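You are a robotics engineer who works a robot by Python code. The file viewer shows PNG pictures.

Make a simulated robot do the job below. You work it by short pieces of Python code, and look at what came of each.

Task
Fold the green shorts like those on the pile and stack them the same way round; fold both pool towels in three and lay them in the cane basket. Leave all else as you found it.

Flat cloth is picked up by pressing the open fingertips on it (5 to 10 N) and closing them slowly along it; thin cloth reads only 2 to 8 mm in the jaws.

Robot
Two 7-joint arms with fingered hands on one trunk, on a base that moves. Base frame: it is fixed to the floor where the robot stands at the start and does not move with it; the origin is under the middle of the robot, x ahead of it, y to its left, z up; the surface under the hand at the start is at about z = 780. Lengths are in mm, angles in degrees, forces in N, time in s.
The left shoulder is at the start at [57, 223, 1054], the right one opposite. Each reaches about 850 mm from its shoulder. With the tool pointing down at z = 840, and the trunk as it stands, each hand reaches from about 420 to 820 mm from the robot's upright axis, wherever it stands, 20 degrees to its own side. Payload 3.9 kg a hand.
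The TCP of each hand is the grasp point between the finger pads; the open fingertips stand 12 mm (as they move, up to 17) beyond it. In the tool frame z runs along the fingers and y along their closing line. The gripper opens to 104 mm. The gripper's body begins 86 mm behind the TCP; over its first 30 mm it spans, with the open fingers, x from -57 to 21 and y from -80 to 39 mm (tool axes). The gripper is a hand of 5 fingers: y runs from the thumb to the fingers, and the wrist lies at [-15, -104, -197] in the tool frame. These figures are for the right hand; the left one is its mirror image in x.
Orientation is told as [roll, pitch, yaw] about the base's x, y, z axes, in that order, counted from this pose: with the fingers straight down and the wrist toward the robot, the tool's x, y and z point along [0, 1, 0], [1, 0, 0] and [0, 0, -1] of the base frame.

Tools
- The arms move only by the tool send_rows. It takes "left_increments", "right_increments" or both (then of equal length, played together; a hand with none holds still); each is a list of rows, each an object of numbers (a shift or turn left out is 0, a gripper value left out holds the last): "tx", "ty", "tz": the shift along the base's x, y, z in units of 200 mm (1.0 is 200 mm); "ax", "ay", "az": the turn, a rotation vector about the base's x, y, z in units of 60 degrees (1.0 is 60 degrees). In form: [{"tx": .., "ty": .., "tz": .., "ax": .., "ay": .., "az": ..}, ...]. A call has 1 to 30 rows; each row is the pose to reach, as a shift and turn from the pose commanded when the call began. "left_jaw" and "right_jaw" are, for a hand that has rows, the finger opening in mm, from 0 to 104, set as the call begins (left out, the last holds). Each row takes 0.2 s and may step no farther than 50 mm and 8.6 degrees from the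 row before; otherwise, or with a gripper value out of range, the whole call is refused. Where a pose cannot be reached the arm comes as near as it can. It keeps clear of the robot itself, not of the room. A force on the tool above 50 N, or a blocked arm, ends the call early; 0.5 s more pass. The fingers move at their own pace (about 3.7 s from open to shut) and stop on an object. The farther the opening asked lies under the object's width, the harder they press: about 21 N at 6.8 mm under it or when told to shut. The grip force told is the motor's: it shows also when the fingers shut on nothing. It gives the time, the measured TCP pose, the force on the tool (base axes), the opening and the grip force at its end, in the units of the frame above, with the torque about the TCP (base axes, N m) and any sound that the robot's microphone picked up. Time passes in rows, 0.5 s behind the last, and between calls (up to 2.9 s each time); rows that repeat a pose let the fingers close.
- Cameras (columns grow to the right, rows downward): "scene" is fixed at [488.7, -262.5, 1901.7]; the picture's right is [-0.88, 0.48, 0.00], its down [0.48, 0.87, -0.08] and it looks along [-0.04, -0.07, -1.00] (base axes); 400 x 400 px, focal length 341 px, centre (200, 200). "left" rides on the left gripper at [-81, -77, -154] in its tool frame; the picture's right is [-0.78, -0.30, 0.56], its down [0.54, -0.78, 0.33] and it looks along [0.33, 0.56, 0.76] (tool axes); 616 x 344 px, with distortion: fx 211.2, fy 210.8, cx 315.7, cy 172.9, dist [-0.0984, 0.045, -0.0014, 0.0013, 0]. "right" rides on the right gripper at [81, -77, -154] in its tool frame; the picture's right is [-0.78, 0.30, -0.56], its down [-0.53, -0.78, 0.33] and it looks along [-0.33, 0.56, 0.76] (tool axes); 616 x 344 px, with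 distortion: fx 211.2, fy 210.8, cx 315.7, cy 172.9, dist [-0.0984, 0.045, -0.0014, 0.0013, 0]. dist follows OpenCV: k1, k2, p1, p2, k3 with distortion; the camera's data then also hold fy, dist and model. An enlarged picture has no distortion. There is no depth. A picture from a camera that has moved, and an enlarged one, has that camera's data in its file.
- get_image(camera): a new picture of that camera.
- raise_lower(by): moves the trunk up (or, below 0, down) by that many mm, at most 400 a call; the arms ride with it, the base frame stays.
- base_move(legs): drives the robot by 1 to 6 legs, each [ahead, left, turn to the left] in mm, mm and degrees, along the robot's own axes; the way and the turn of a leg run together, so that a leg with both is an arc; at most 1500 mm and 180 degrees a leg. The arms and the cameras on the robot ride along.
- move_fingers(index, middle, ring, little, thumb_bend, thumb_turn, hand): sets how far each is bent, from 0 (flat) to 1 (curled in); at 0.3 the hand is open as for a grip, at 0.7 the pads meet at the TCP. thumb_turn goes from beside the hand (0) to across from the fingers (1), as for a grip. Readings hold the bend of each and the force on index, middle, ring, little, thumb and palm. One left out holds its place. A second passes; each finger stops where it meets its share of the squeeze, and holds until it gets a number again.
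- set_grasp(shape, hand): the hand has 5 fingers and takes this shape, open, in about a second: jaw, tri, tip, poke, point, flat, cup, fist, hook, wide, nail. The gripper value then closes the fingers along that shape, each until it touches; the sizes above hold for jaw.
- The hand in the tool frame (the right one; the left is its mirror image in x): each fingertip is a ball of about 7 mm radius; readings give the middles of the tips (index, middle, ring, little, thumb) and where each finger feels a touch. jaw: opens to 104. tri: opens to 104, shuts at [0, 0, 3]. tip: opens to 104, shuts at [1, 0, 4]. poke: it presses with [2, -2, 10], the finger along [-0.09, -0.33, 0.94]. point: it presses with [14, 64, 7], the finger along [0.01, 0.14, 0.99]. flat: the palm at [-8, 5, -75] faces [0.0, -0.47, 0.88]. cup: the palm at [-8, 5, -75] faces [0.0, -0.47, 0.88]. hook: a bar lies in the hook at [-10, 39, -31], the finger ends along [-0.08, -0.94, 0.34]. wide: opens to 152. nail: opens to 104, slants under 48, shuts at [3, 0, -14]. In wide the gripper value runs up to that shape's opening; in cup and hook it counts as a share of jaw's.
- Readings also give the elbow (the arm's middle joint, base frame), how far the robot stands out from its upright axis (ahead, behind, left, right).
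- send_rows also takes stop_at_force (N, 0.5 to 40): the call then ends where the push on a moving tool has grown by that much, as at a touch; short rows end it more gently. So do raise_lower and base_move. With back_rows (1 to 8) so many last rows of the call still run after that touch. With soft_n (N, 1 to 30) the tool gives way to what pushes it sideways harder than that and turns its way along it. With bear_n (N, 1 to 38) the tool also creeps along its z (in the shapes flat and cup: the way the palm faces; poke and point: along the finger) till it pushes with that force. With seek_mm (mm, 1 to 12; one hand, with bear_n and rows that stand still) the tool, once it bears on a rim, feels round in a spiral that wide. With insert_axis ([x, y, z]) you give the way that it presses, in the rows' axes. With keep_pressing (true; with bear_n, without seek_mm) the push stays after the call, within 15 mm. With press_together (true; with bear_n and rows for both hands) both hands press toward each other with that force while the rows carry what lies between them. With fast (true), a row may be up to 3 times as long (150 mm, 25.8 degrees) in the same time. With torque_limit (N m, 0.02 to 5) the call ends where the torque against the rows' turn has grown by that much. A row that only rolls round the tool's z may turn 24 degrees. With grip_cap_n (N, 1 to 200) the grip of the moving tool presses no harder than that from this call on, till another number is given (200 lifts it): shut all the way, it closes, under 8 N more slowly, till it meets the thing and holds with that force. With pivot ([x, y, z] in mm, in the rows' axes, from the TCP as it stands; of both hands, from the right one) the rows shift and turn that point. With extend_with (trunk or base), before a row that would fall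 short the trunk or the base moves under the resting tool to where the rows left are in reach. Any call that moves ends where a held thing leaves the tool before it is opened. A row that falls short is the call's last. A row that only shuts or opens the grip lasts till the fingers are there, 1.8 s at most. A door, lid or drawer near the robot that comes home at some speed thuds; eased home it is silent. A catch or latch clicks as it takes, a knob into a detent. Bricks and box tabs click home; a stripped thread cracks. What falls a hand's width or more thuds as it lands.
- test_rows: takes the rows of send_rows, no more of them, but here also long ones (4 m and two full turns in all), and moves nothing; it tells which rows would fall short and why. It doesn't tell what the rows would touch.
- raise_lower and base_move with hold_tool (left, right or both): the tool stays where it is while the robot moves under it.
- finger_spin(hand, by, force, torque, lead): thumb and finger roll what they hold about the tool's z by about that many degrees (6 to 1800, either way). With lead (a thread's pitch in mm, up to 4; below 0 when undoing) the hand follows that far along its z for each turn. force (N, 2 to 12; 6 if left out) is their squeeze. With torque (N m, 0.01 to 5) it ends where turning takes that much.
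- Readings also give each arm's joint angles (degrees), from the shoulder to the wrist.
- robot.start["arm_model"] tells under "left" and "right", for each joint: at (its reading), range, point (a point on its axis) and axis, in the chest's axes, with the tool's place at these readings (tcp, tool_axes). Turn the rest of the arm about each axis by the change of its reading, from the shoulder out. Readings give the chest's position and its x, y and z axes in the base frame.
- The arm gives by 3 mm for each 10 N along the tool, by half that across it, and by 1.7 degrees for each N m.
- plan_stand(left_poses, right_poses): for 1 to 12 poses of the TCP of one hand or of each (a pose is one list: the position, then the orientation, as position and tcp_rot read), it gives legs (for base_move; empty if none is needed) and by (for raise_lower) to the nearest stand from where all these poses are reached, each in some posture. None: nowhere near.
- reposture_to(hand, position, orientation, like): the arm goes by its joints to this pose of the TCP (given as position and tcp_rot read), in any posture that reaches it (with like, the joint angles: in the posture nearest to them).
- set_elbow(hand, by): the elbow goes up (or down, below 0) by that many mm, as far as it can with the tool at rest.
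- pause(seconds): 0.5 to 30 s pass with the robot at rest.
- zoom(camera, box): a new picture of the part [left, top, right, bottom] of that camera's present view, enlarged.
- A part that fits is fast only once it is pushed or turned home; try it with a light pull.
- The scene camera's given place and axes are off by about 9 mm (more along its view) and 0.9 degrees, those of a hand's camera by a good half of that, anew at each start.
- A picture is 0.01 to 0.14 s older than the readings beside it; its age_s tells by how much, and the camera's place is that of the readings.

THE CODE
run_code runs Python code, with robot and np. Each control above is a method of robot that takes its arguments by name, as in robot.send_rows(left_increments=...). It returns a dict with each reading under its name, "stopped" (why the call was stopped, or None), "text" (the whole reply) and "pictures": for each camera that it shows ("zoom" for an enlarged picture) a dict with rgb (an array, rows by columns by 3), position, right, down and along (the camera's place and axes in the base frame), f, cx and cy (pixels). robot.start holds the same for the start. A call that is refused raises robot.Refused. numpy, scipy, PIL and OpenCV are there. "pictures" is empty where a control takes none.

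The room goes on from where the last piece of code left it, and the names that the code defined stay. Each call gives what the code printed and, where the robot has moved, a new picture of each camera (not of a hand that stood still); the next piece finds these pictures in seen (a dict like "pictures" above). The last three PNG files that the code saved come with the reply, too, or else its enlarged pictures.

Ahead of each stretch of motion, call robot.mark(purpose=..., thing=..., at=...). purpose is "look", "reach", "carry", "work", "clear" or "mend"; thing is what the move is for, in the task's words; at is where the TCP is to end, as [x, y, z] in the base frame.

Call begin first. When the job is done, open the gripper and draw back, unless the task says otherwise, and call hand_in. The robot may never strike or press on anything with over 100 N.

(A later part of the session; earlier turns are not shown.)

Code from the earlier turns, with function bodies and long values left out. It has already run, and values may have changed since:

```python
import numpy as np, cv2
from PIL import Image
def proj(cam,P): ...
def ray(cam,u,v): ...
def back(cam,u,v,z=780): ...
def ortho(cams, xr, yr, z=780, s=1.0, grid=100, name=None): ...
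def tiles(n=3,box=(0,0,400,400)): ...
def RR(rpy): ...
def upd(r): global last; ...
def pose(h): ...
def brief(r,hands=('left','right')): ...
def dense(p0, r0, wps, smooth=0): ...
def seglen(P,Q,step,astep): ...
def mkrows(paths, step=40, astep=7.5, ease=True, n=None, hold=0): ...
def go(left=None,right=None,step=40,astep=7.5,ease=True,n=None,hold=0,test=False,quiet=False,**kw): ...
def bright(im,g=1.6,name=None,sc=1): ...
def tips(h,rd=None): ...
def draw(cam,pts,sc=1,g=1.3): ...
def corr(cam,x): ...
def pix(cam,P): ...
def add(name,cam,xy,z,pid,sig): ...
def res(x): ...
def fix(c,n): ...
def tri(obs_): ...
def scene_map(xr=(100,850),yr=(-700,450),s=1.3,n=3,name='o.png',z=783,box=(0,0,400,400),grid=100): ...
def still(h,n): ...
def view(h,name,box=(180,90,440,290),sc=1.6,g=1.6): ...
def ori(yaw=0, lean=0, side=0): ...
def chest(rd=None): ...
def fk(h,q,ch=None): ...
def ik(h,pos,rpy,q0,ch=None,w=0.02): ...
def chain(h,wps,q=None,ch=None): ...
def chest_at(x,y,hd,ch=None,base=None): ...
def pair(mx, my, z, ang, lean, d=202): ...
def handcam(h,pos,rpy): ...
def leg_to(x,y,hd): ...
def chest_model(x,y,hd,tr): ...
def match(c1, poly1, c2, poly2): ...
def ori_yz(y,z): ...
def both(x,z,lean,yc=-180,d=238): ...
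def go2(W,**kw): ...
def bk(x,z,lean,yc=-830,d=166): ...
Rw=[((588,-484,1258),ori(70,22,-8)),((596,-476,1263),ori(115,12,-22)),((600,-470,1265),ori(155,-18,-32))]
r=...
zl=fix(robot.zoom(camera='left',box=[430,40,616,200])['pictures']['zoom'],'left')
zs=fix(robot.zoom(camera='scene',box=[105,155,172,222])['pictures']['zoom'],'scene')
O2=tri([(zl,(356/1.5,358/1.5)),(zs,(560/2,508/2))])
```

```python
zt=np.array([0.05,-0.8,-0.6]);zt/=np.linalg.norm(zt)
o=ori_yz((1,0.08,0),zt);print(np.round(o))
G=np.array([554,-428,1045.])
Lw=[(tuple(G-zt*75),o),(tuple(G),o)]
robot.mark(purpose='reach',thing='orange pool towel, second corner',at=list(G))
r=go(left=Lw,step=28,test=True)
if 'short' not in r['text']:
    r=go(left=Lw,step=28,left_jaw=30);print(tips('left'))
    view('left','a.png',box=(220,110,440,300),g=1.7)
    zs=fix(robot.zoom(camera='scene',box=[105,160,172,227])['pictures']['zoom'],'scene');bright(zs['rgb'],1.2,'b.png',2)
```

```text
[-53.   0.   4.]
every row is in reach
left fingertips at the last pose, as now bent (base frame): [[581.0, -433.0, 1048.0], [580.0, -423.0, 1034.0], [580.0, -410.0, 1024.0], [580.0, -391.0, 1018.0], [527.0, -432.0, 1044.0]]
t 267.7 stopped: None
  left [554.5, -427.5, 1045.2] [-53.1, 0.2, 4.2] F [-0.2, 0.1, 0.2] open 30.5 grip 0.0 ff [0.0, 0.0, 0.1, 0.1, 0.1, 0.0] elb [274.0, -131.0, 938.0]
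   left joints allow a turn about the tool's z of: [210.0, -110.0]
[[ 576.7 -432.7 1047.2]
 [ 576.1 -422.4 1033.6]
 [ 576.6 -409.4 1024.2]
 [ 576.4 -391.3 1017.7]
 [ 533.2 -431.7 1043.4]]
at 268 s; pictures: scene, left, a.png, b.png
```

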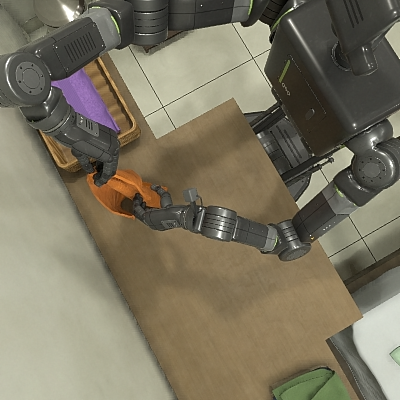

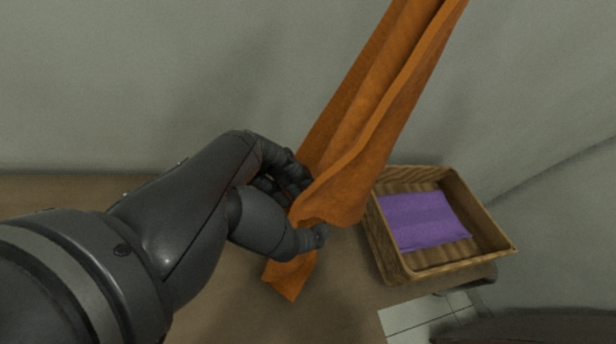

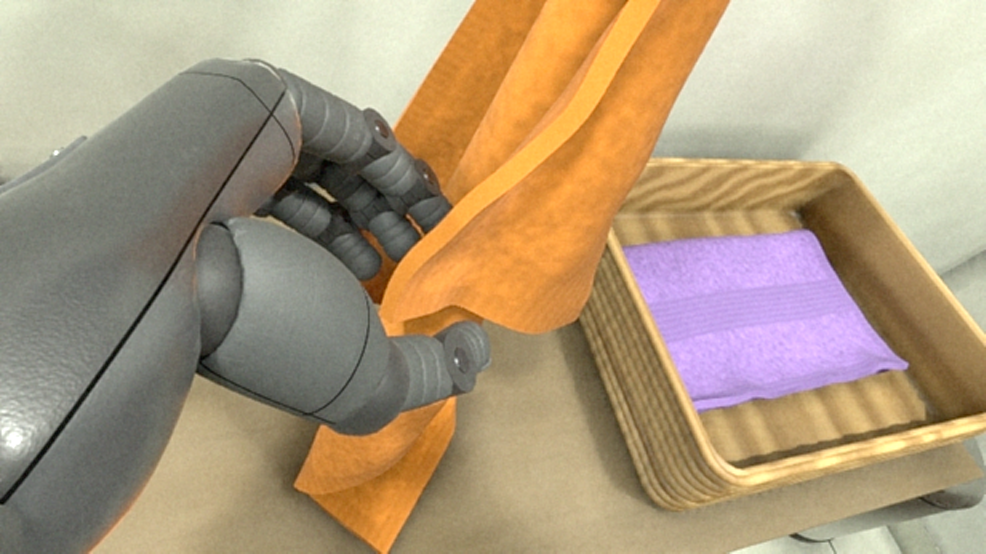

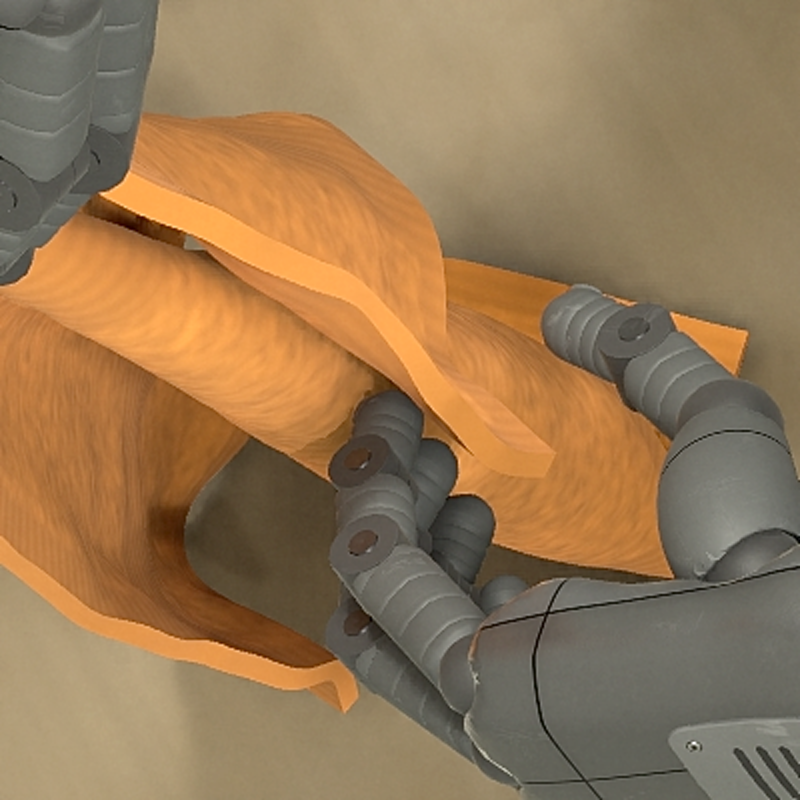

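```python
r=go(left=[((552,-433,1042),o)],n=4,hold=3,ease=False,left_jaw=0);print(r['left_fingertips'])
view('left','a.png',box=(220,110,440,300),g=1.7)
zs=fix(robot.zoom(camera='scene',box=[105,160,172,227])['pictures']['zoom'],'scene');bright(zs['rgb'],1.2,'b.png',2);
```

```text
t 269.9 stopped: None
  left [551.5, -432.7, 1042.3] [-53.6, 0.6, 3.6] F [-0.2, 0.7, 0.2] open 0.0 grip 2.9 ff [0.0, 0.1, 0.0, 0.0, 0.0, 0.0] elb [272.0, -133.0, 936.0]
   left joints allow a turn about the tool's z of: [220.0, -110.0]
[[-5.9, 4.4, 4.2], [10.8, 3.6, 2.9], [27.1, 4.3, 0.0], [43.2, 4.3, -12.7], [0.7, -1.9, 1.4]]
at 270 s; pictures: scene, left, a.png, b.png
```

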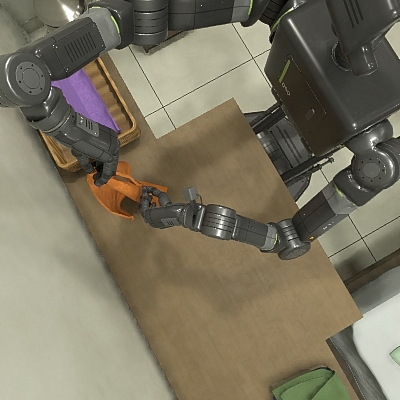

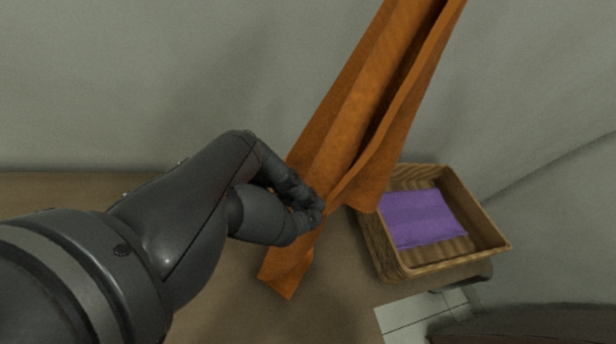

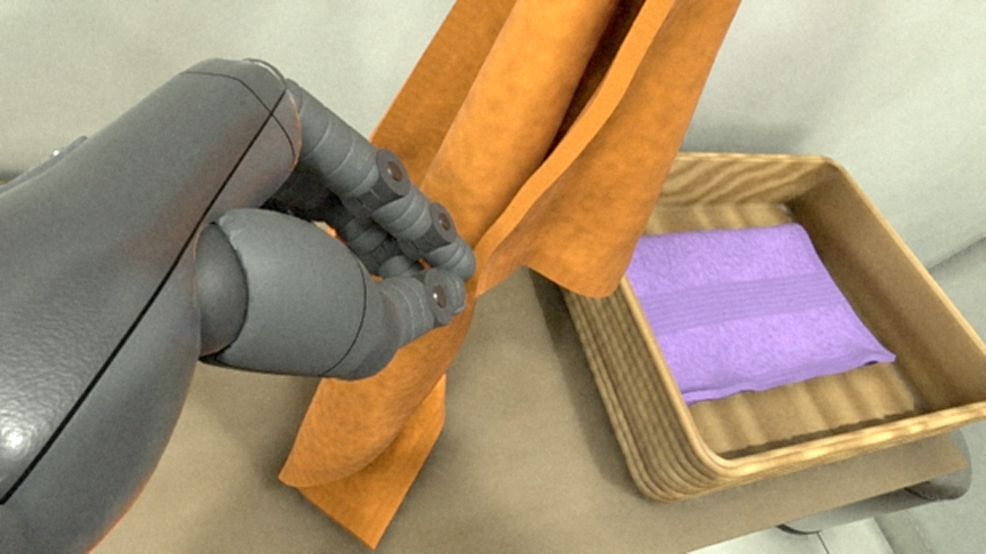

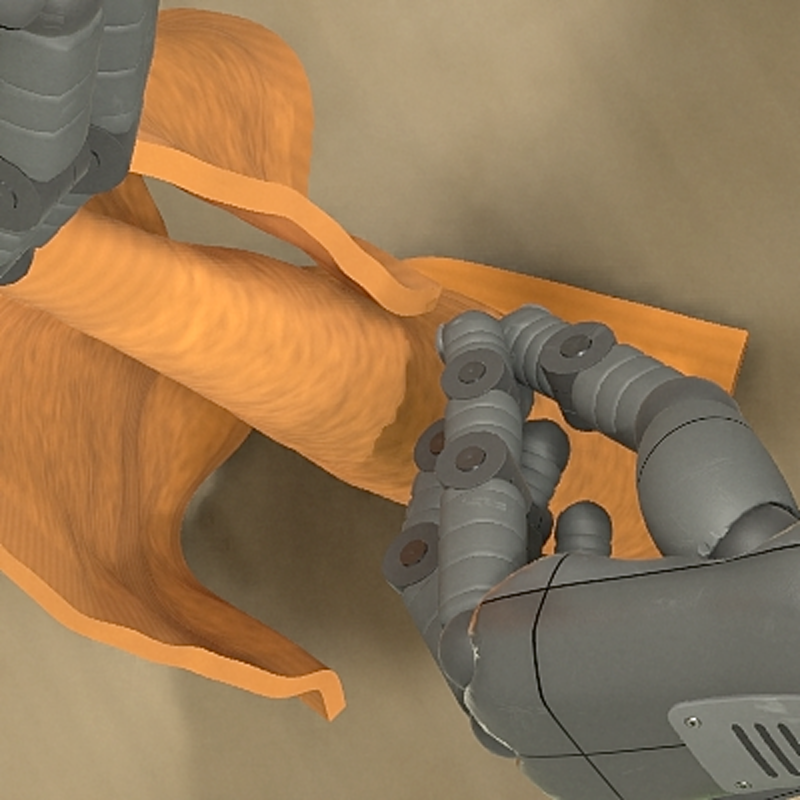

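```python
robot.mark(purpose='mend',thing='orange pool towel, second corner',at=[530,-345,1085])
r=go(left=[((525,-335,1075),ori_yz((1,0.0,0),(0,-0.85,-0.52)))],right=[((545,-470,1280),ori(158,-15,-32))],step=18,left_jaw=36,hold=8)
r=upd(robot.pause(seconds=1.0))
zl=fix(robot.zoom(camera='left',box=[280,0,520,300])['pictures']['zoom'],'left');bright(zl['rgb'],1.7,'a.png',1.8)
zs=fix(robot.zoom(camera='scene',box=[115,145,195,225])['pictures']['zoom'],'scene');bright(zs['rgb'],1.2,'b.png',2);
```

```text
t 273.6 stopped: None
  left [525.2, -335.2, 1075.1] [-58.3, 0.1, 0.4] F [-0.3, 0.5, -0.2] open 36.1 grip 0.0 ff [0.0, 0.1, 0.0, 0.0, 0.1, 0.0] elb [241.0, -66.0, 941.0]
  right [545.2, -469.9, 1279.9] [-32.0, 15.2, 157.7] F [0.3, 0.1, 0.2] open 0.0 grip 20.8 ff [0.0, 0.1, 0.1, 0.1, 0.0, 0.0] elb [367.0, -727.0, 1298.0]
   left joints allow a turn about the tool's z of: [210.0, -130.0] | right joints allow a turn about the tool's z of: [300.0, -60.0]
at 276 s; pictures: scene, right, left, a.png, b.png
```

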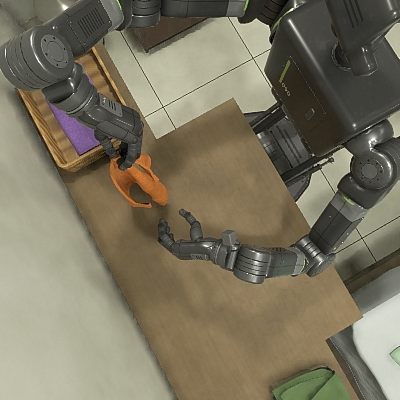

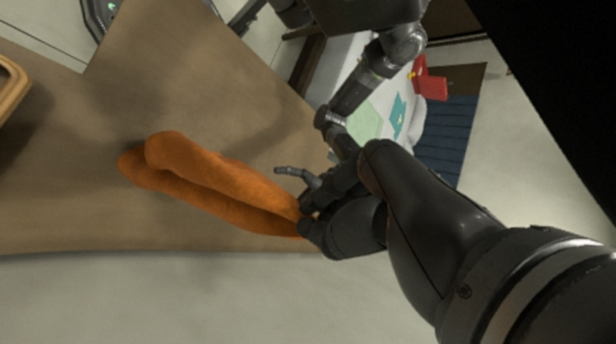

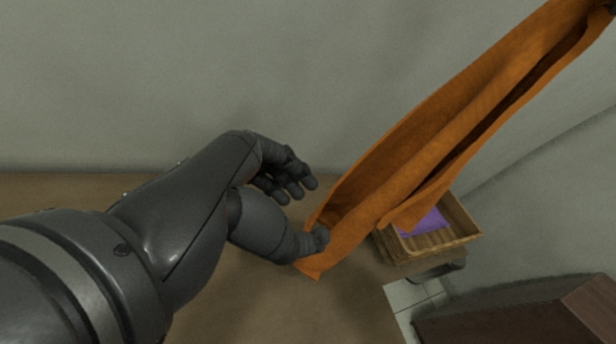

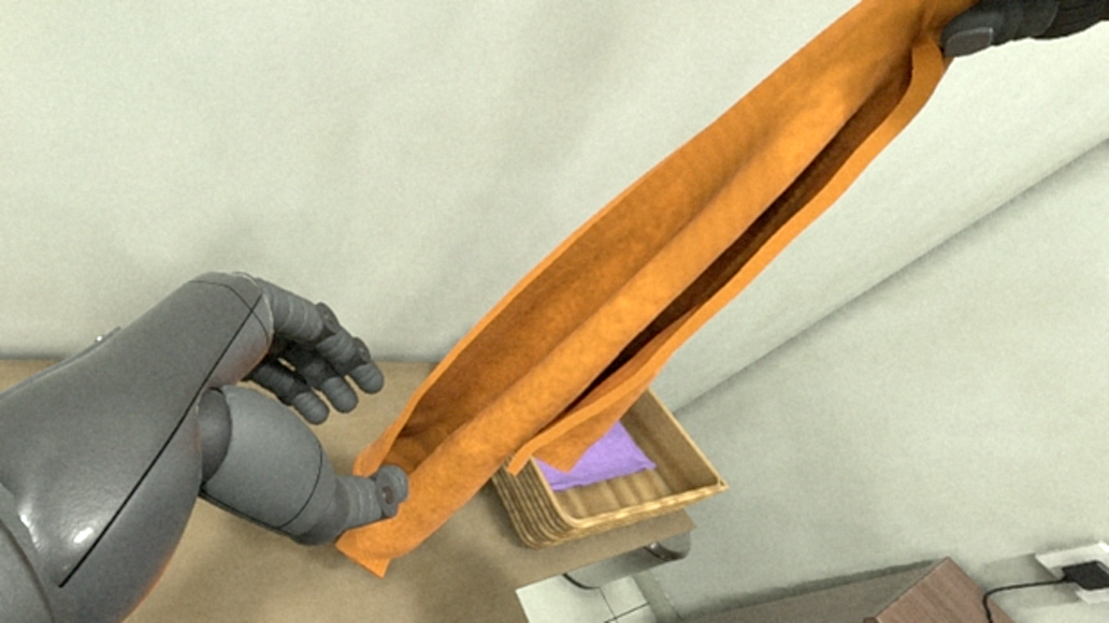

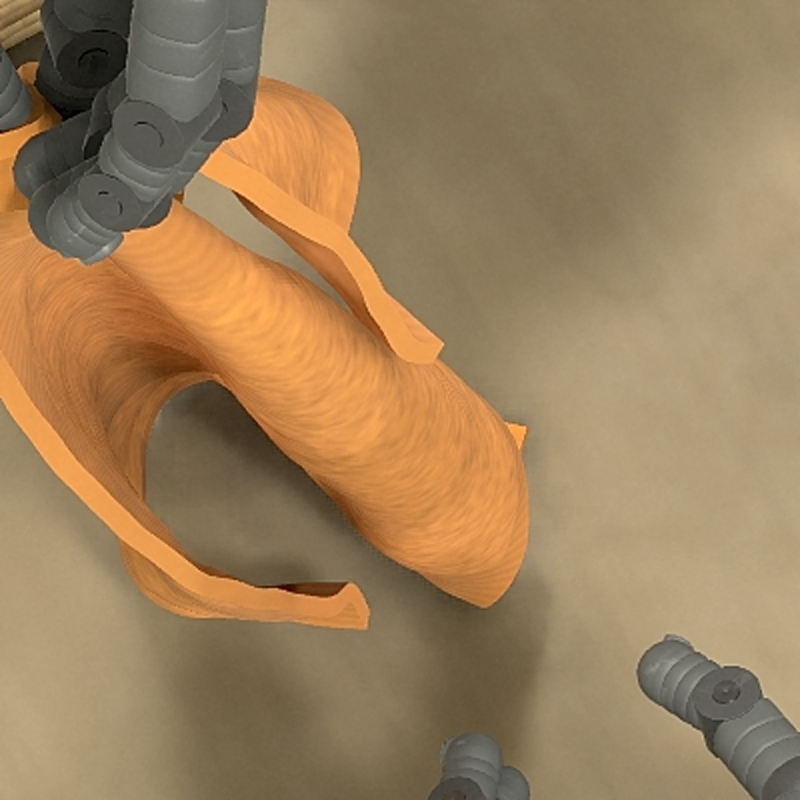

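```python
import inspect
print(tri([(zl,(514/1.8,471/1.8)),(zs,(220,175))]))
print(pose('left'),pose('right'))
print(tips('left'))
```

```text
[ 510.4 -442.1 1037.5]
(array([ 525.2, -335.2, 1075.1]), array([-58.3,   0.1,   0.4])) (array([ 545.2, -470. , 1279.9]), array([-32. ,  15.2, 157.7]))
[[ 551.1 -342.  1078.6]
 [ 549.9 -332.5 1063.8]
 [ 550.8 -321.2 1052. ]
 [ 551.7 -302.9 1044.5]
 [ 499.3 -337.2 1073.9]]
at 276 s; pictures: none, as the robot has not moved
```

```python
print(zl.keys(), zl['position'], zl['f'], zl['rgb'].shape, zs['position'], zs['f'], zs['rgb'].shape)
a=robot.get_image(camera='left')['pictures']['left']
print(a['position'], fix(a,'left')['position'])
s=robot.get_image(camera='scene')['pictures']['scene']
print(s['position'], fix(s,'scene')['position'])
bright(a['rgb'],1.5,'a.png',2)
bright(zl['rgb'],1.5,'b.png',1.8)
bright(zs['rgb'],1.3,'c.png',2)
```

```text
dict_keys(['position', 'right', 'down', 'along', 'f', 'cx', 'cy', 'age_s', 'rgb']) [ 447.7 -246.8 1226. ] 231.6 (346, 616, 3) [ 484.  -265.6 1909.4] 1706.5 (400, 400, 3)
[ 449.5 -247.1 1225.1] [ 447.7 -246.8 1226. ]
[ 488.7 -262.5 1901.7] [ 484.  -265.6 1909.4]
at 276 s; pictures: a.png, b.png, c.png
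```

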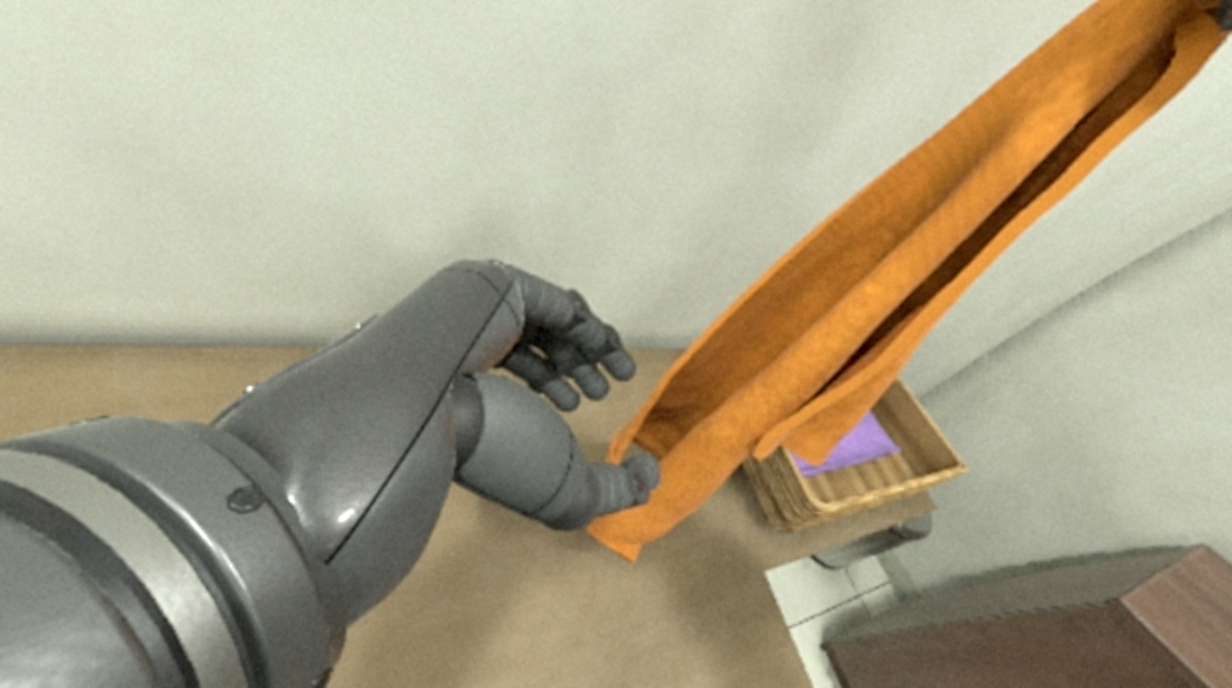

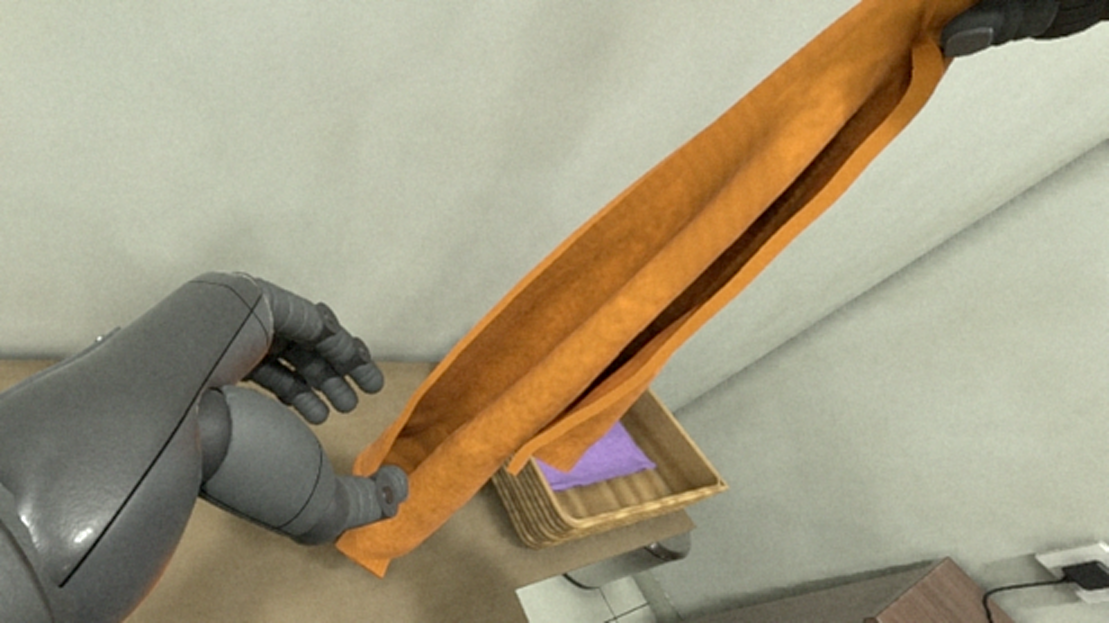

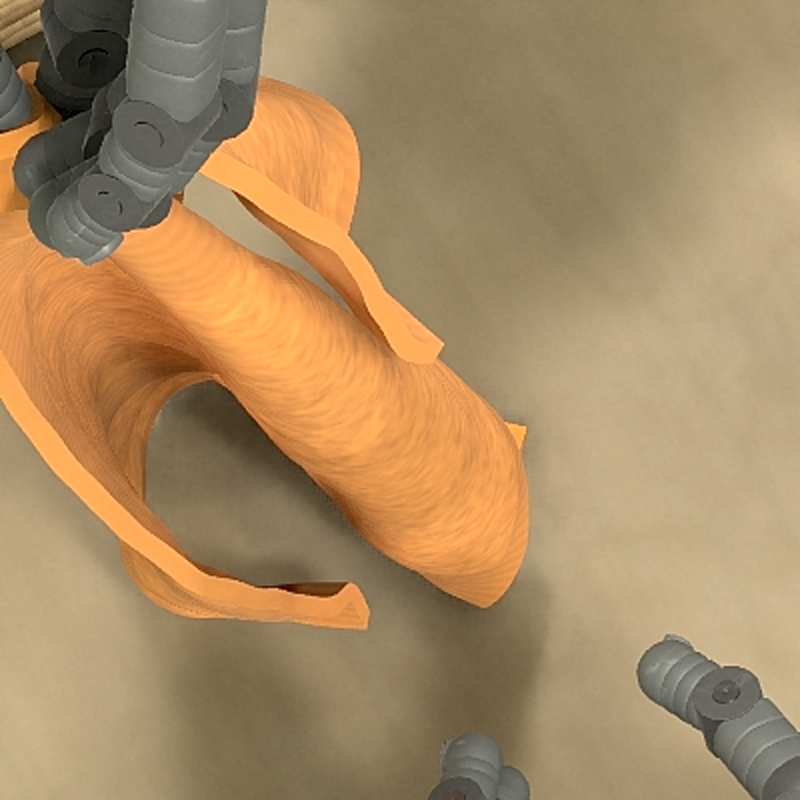

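```python
def L(u,v): return (zl,(u/1.8,v/1.8))
def S(u,v): return (zs,(u/2,v/2))
def res(P,obs): return [np.round(pix(c,P)-np.array(uv),1) for c,uv in obs]
for nm,o in dict(O2=[L(514,471),S(437,352)],flute_bot=[L(335,545),S(485,605)],lowcorner=[L(383,575),S(525,428)],far=[L(355,470),S(365,610)]).items():
    P=tri(o);print(nm,P.round(0),res(P,o))
# wing edge: intersect left-cam rays with scene polyline
def along_match(luv,poly):
    best=None
    poly=np.array(poly,float)
    for i in range(len(poly)-1):
        for t in np.linspace(0,1,60):
            q=poly[i]*(1-t)+poly[i+1]*t
            o=[L(*luv),S(*q)];P=tri(o);e=np.linalg.norm(pix(zl,P)-np.array(o[0][1]))
            if best is None or e<best[0]:best=(e,P,q)
    return best
edge=[(210,160),(270,200),(335,240),(370,295),(400,335),(437,352)]
for luv in [(514,468),(535,447),(570,425),(610,395),(650,362),(700,312),(760,255),(830,185)]:
    e,P,q=along_match(luv,edge);print(luv,round(e,1),P.round(0),q.round(0))
print('flute silhouettes at z')
for z in (1100,1075,1050,1025,1000):
    print(z,[back(zs,u/2,v/2,z).round(0)[:2] for u,v in [(300,285),(350,320),(400,355),(450,372),(250,410),(300,460),(350,510)]])
```

```text
O2 [ 511. -442. 1037.] [array([-0.2, -0.2]), array([ 0.4, -0.2])]
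flute_bot [ 545. -408.  803.] [array([0.3, 0.3]), array([-0.4,  1.1])]
lowcorner [ 507. -454.  797.] [array([0.6, 0.8]), array([-1.6,  2.1])]
far [ 575. -407.  904.] [array([3.3, 2.3]), array([-3.1, 10.4])]
(514, 468) 0.0 [ 513. -445. 1036.] [426. 347.]
(535, 447) 0.0 [ 517. -450. 1055.] [394. 327.]
(570, 425) 0.0 [ 532. -502. 1047.] [247. 184.]
(610, 395) 0.0 [ 525. -479. 1097.] [283. 208.]
(650, 362) 0.0 [ 515. -448. 1140.] [353. 269.]
(700, 312) 0.0 [ 513. -431. 1173.] [375. 302.]
(760, 255) 0.0 [ 511. -418. 1200.] [394. 327.]
(830, 185) 1.8 [ 511. -411. 1223.] [400. 335.]
flute silhouettes at z
1100 [array([ 530., -460.]), array([ 524., -447.]), array([ 517., -433.]), array([ 509., -424.]), array([ 555., -439.]), array([ 550., -423.]), array([ 546., -406.])]
1075 [array([ 531., -466.]), array([ 525., -452.]), array([ 518., -438.]), array([ 510., -429.]), array([ 557., -445.]), array([ 552., -428.]), array([ 548., -411.])]
1050 [array([ 533., -472.]), array([ 526., -458.]), array([ 519., -444.]), array([ 510., -433.]), array([ 559., -450.]), array([ 554., -432.]), array([ 549., -415.])]
1025 [array([ 534., -478.]), array([ 527., -463.]), array([ 520., -449.]), array([ 511., -438.]), array([ 561., -455.]), array([ 556., -437.]), array([ 551., -419.])]
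1000 [array([ 536., -484.]), array([ 528., -469.]), array([ 521., -454.]), array([ 512., -443.]), array([ 564., -461.]), array([ 558., -442.]), array([ 553., -424.])]
at 276 s; pictures: none, as the robot has not moved
```

```python
z1=fix(robot.zoom(camera='left',box=[330,130,490,290])['pictures']['zoom'],'left')
bright(z1['rgb'],1.5,'a.png',2.4)
r_=robot.get_image(camera='right')['pictures']['right']
bright(r_['rgb'],1.5,'b.png',2)
print(z1['rgb'].shape)
```

```text
(346, 616, 3)
at 276 s; pictures: a.png, b.png
```

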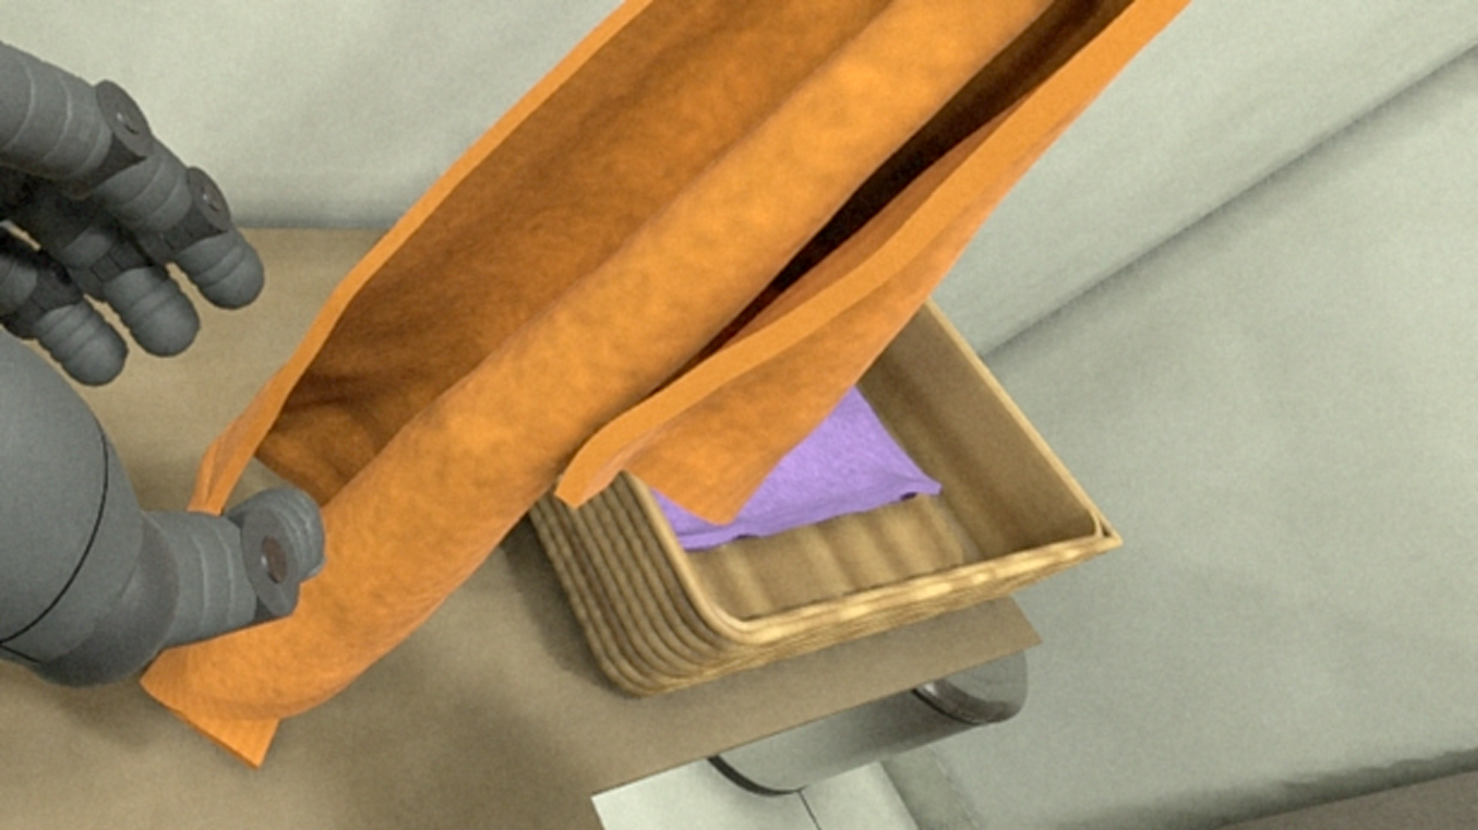

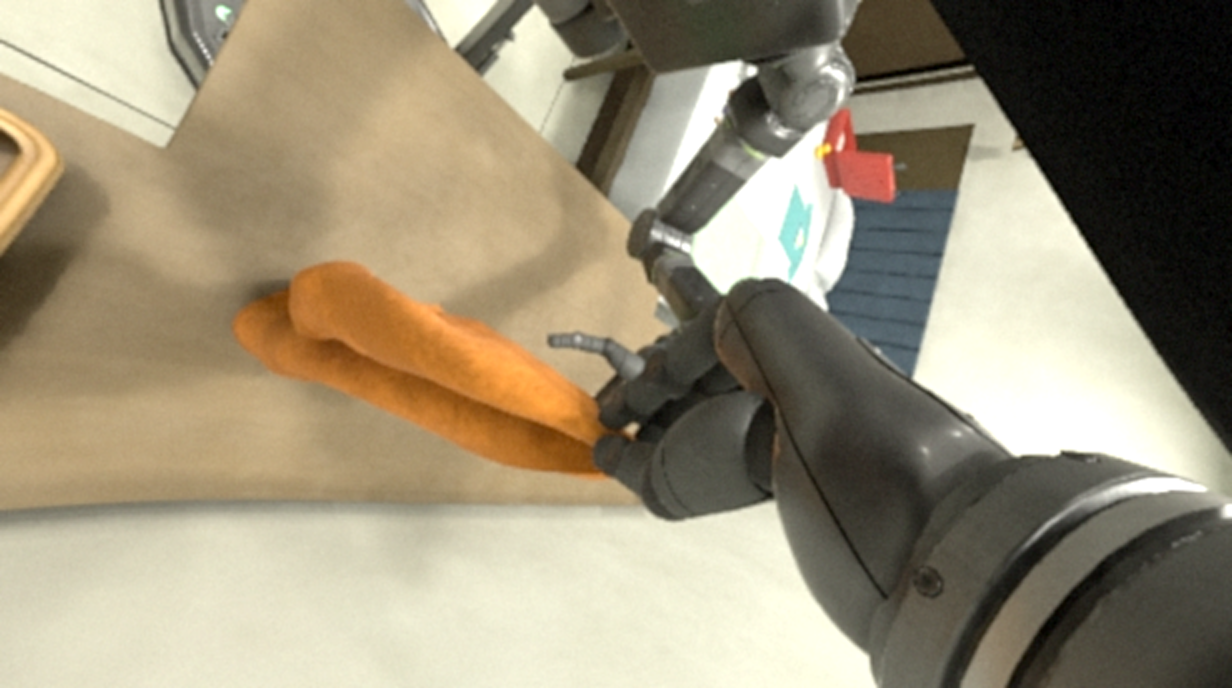

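```python
robot.mark(purpose='reach',thing='orange pool towel, second corner',at=[490,-466,1046])
go(left=[((503,-412,1053),(-58,0,15))],step=16,left_jaw=26)
print(tips('left'))
zs2=fix(robot.zoom(camera='scene',box=[142,58,222,138])['pictures']['zoom'],'scene')
bright(zs2['rgb'],1.2,'a.png',2)
zl2=fix(robot.zoom(camera='left',box=[250,120,450,280])['pictures']['zoom'],'left')
bright(zl2['rgb'],1.5,'b.png',2.2)
print(zs2['cx'],zs2['cy'],zs['cx'],zs['cy'],zs2['along'],zs['along'])
```

```text
t 277.3 stopped: None
  left [502.5, -412.6, 1052.9] [-58.1, 0.2, 14.9] F [-0.1, 0.7, 0.2] open 28.0 grip 0.3 ff [0.1, 0.0, 0.0, 0.0, 0.1, 0.1] elb [231.0, -131.0, 906.0]
   left joints allow a turn about the tool's z of: [60.0, -90.0]
[[ 523.6 -413.6 1055.9]
 [ 521.2 -404.  1041.9]
 [ 518.8 -393.7 1029.7]
 [ 515.5 -375.6 1022.2]
 [ 482.4 -420.4 1051.3]]
290.0 710.0 425.0 275.0 [-0.  -0.1 -1. ] [-0.  -0.1 -1. ]
at 278 s; pictures: scene, left, a.png, b.png
```

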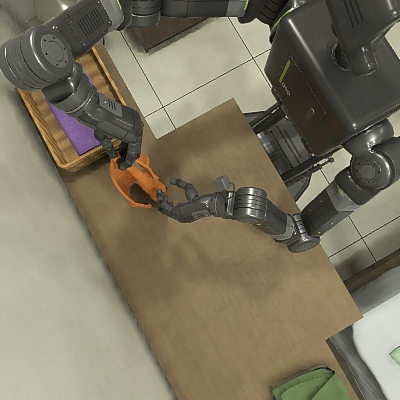

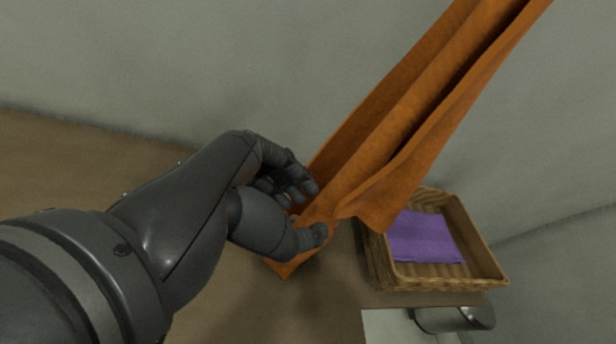

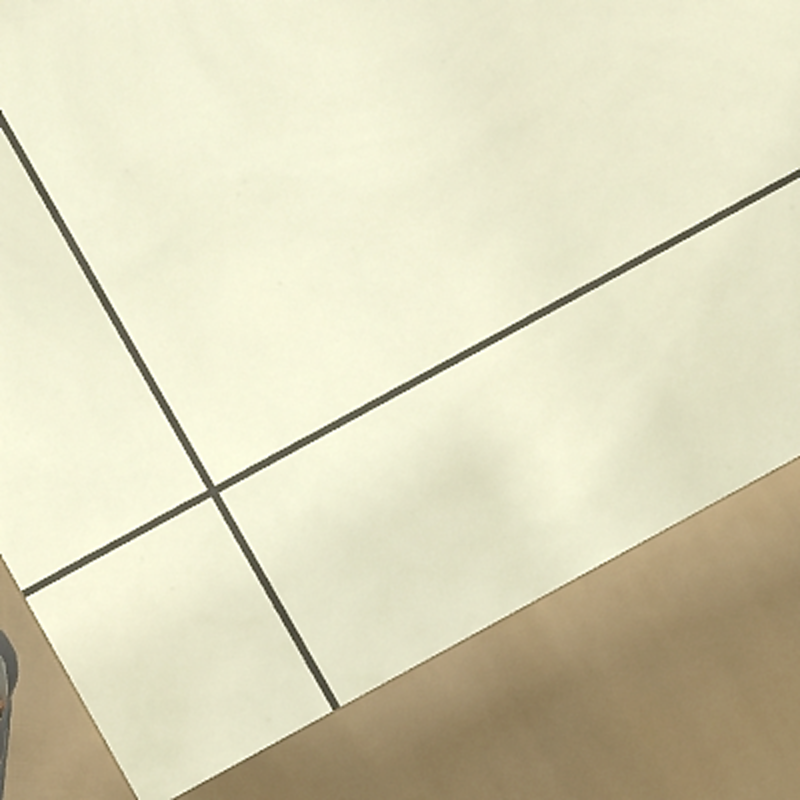

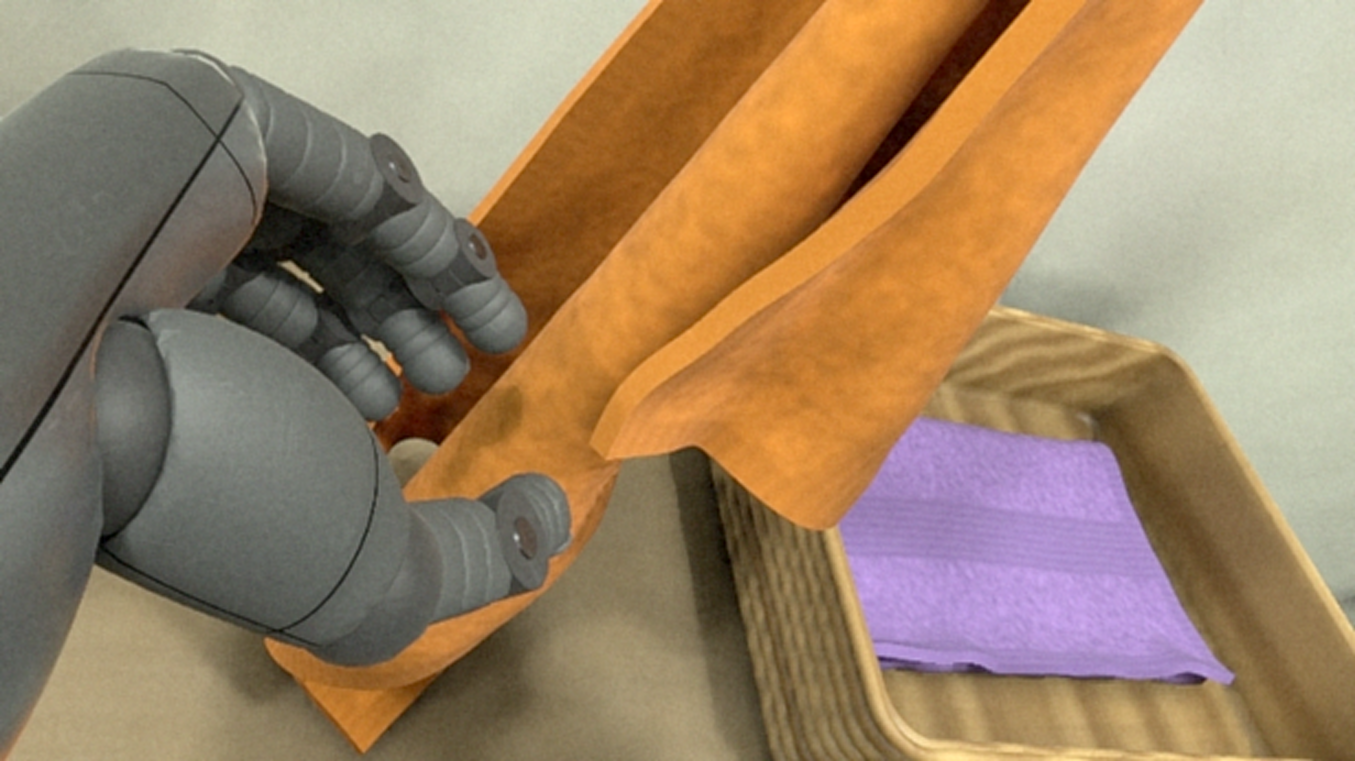

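```python
zs2=fix(robot.zoom(camera='scene',box=[120,150,190,220])['pictures']['zoom'],'scene')
im=bright(zs2['rgb'],1.2,None,2.4).copy()
for P in list(tips('left'))+[(511,-442,1037)]:
    u,v=pix(zs2,P)*2.4; cv2.circle(im,(int(u),int(v)),4,(255,0,0),-1)
Image.fromarray(im).save('a.png')
im=bright(zl2['rgb'],1.5,None,2.2).copy()
for P in list(tips('left'))+[(511,-442,1037)]:
    u,v=pix(zl2,P)*2.2; cv2.circle(im,(int(u),int(v)),4,(255,0,0),-1)
Image.fromarray(im).save('b.png')
# flute silhouette planes from the two left views
def plane(c,uv1,uv2):
    n=np.cross(ray(c,*uv1),ray(c,*uv2));n/=np.linalg.norm(n);return n,np.array(c['position'])
pl=[plane(zl2,(670/2.2,185/2.2),(480/2.2,400/2.2)),plane(zl2,(940/2.2,65/2.2),(840/2.2,200/2.2)),
    plane(z1,(700/2.4,165/2.4),(440/2.4,400/2.4)),plane(z1,(860/2.4,180/2.4),(530/2.4,505/2.4)),
    plane(zs,(180/2,205/2),(310/2,290/2)),plane(zs,(215/2,375/2),(300/2,460/2))]
for z in (1100,1050):
    print(z)
    for n,c in pl:
        h=np.hypot(n[0],n[1]); s=np.sign(n[0]); print('  n',(s*n[:2]/h).round(2),'d',round(s*(n@c-n[2]*z)/h,1), ' x at y=-455:',round((n@c-n[2]*z+n[1]*455)/n[0],1))
```

```text
1100
  n [0.6 0.8] d -24.1  x at y=-455: 563.1
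  n [0.7 0.8] d -12.1  x at y=-455: 518.6
  n [0.9 0.5] d 289.9  x at y=-455: 561.1
  n [0.9 0.4] d 298.6  x at y=-455: 530.7
  n [0.9 0.5] d 260.0  x at y=-455: 527.1
  n [1.  0.3] d 414.7  x at y=-455: 559.4
1050
  n [0.6 0.8] d -20.0  x at y=-455: 569.8
  n [0.7 0.8] d -16.7  x at y=-455: 511.5
  n [0.9 0.5] d 292.0  x at y=-455: 563.4
  n [0.9 0.4] d 294.9  x at y=-455: 526.7
  n [0.9 0.5] d 257.0  x at y=-455: 523.7
  n [1.  0.3] d 416.0  x at y=-455: 560.7
at 278 s; pictures: a.png, b.png
```

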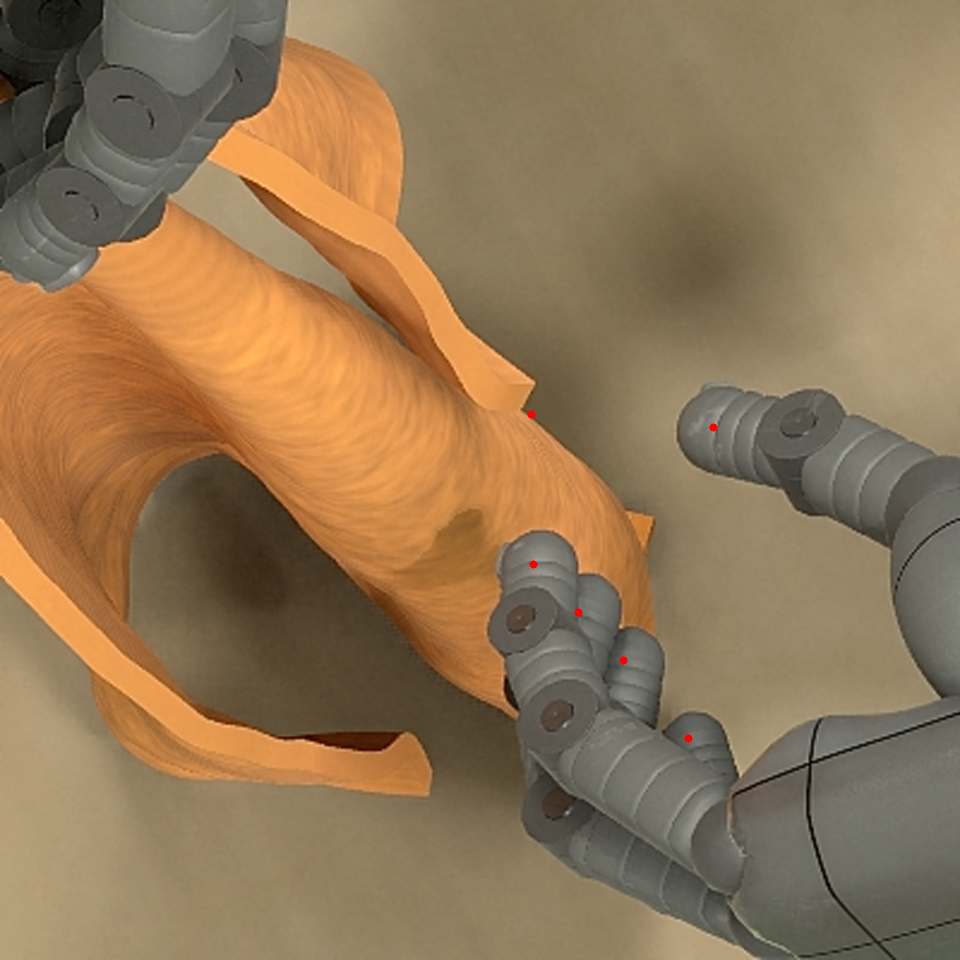

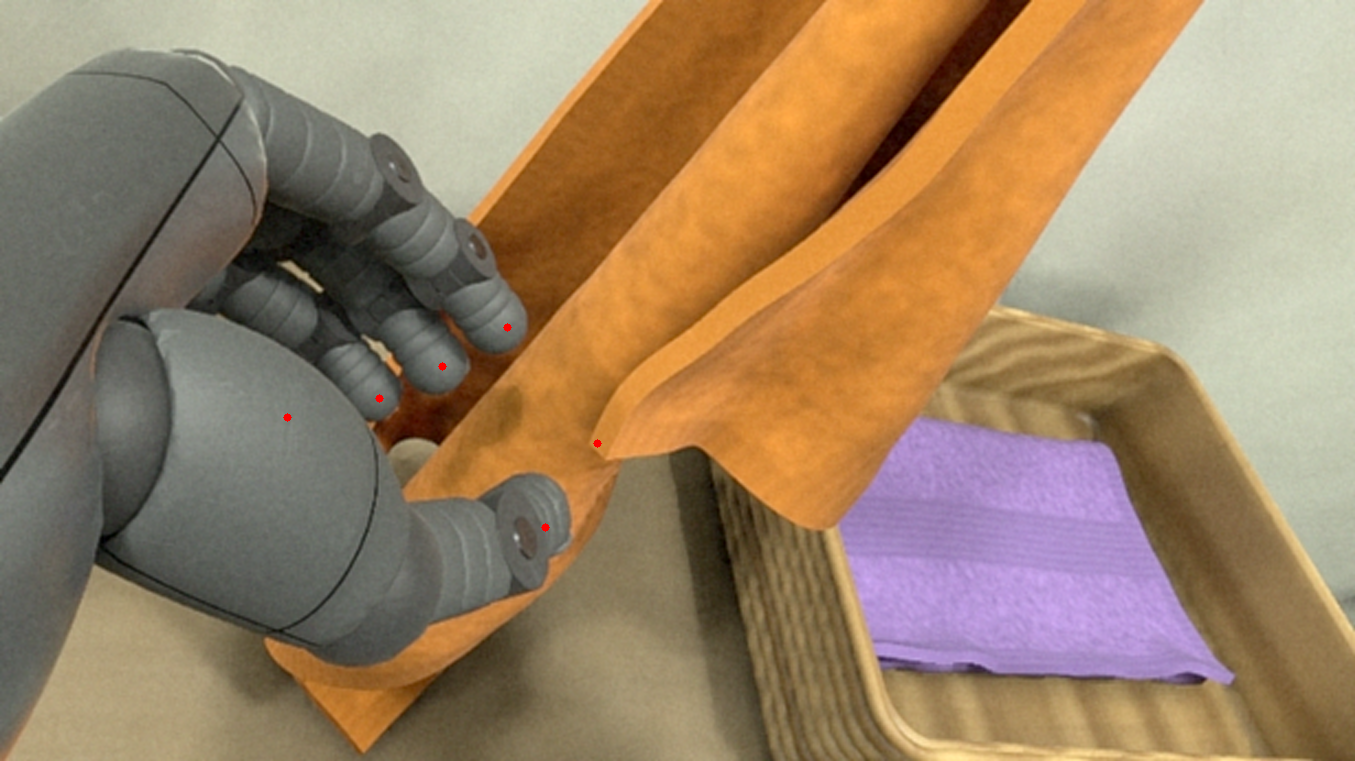

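```python
R_=(-58,0,15)
go(left=[((504.6,-429,1052),R_),((503.6,-439,1051),R_),((500,-448,1050),R_),((497,-457,1049),R_),((495,-466,1047),R_)],step=8)
print(tips('left'))
def lookpair(box=(120,150,190,220)):
    global zs2,zl2
    zs2=fix(robot.zoom(camera='scene',box=list(box))['pictures']['zoom'],'scene')
    bright(zs2['rgb'],1.2,'a.png',2.2)
    zl2=fix(robot.zoom(camera='left',box=[250,140,410,270])['pictures']['zoom'],'left')
    bright(zl2['rgb'],1.5,'b.png',2)
lookpair()
```

```text
t 279.5 stopped: None
  left [495.6, -465.6, 1046.7] [-57.8, -0.1, 14.9] F [0.0, 0.7, 0.2] open 28.0 grip 0.1 ff [0.0, 0.1, 0.1, 0.0, 0.0, 0.1] elb [248.0, -149.0, 913.0]
   left joints allow a turn about the tool's z of: [350.0, -40.0]
[[ 516.7 -466.6 1049.8]
 [ 514.3 -456.9 1035.9]
 [ 512.  -446.6 1023.6]
 [ 508.7 -428.4 1016.3]
 [ 475.5 -473.4 1044.9]]
at 280 s; pictures: scene, left, a.png, b.png
```

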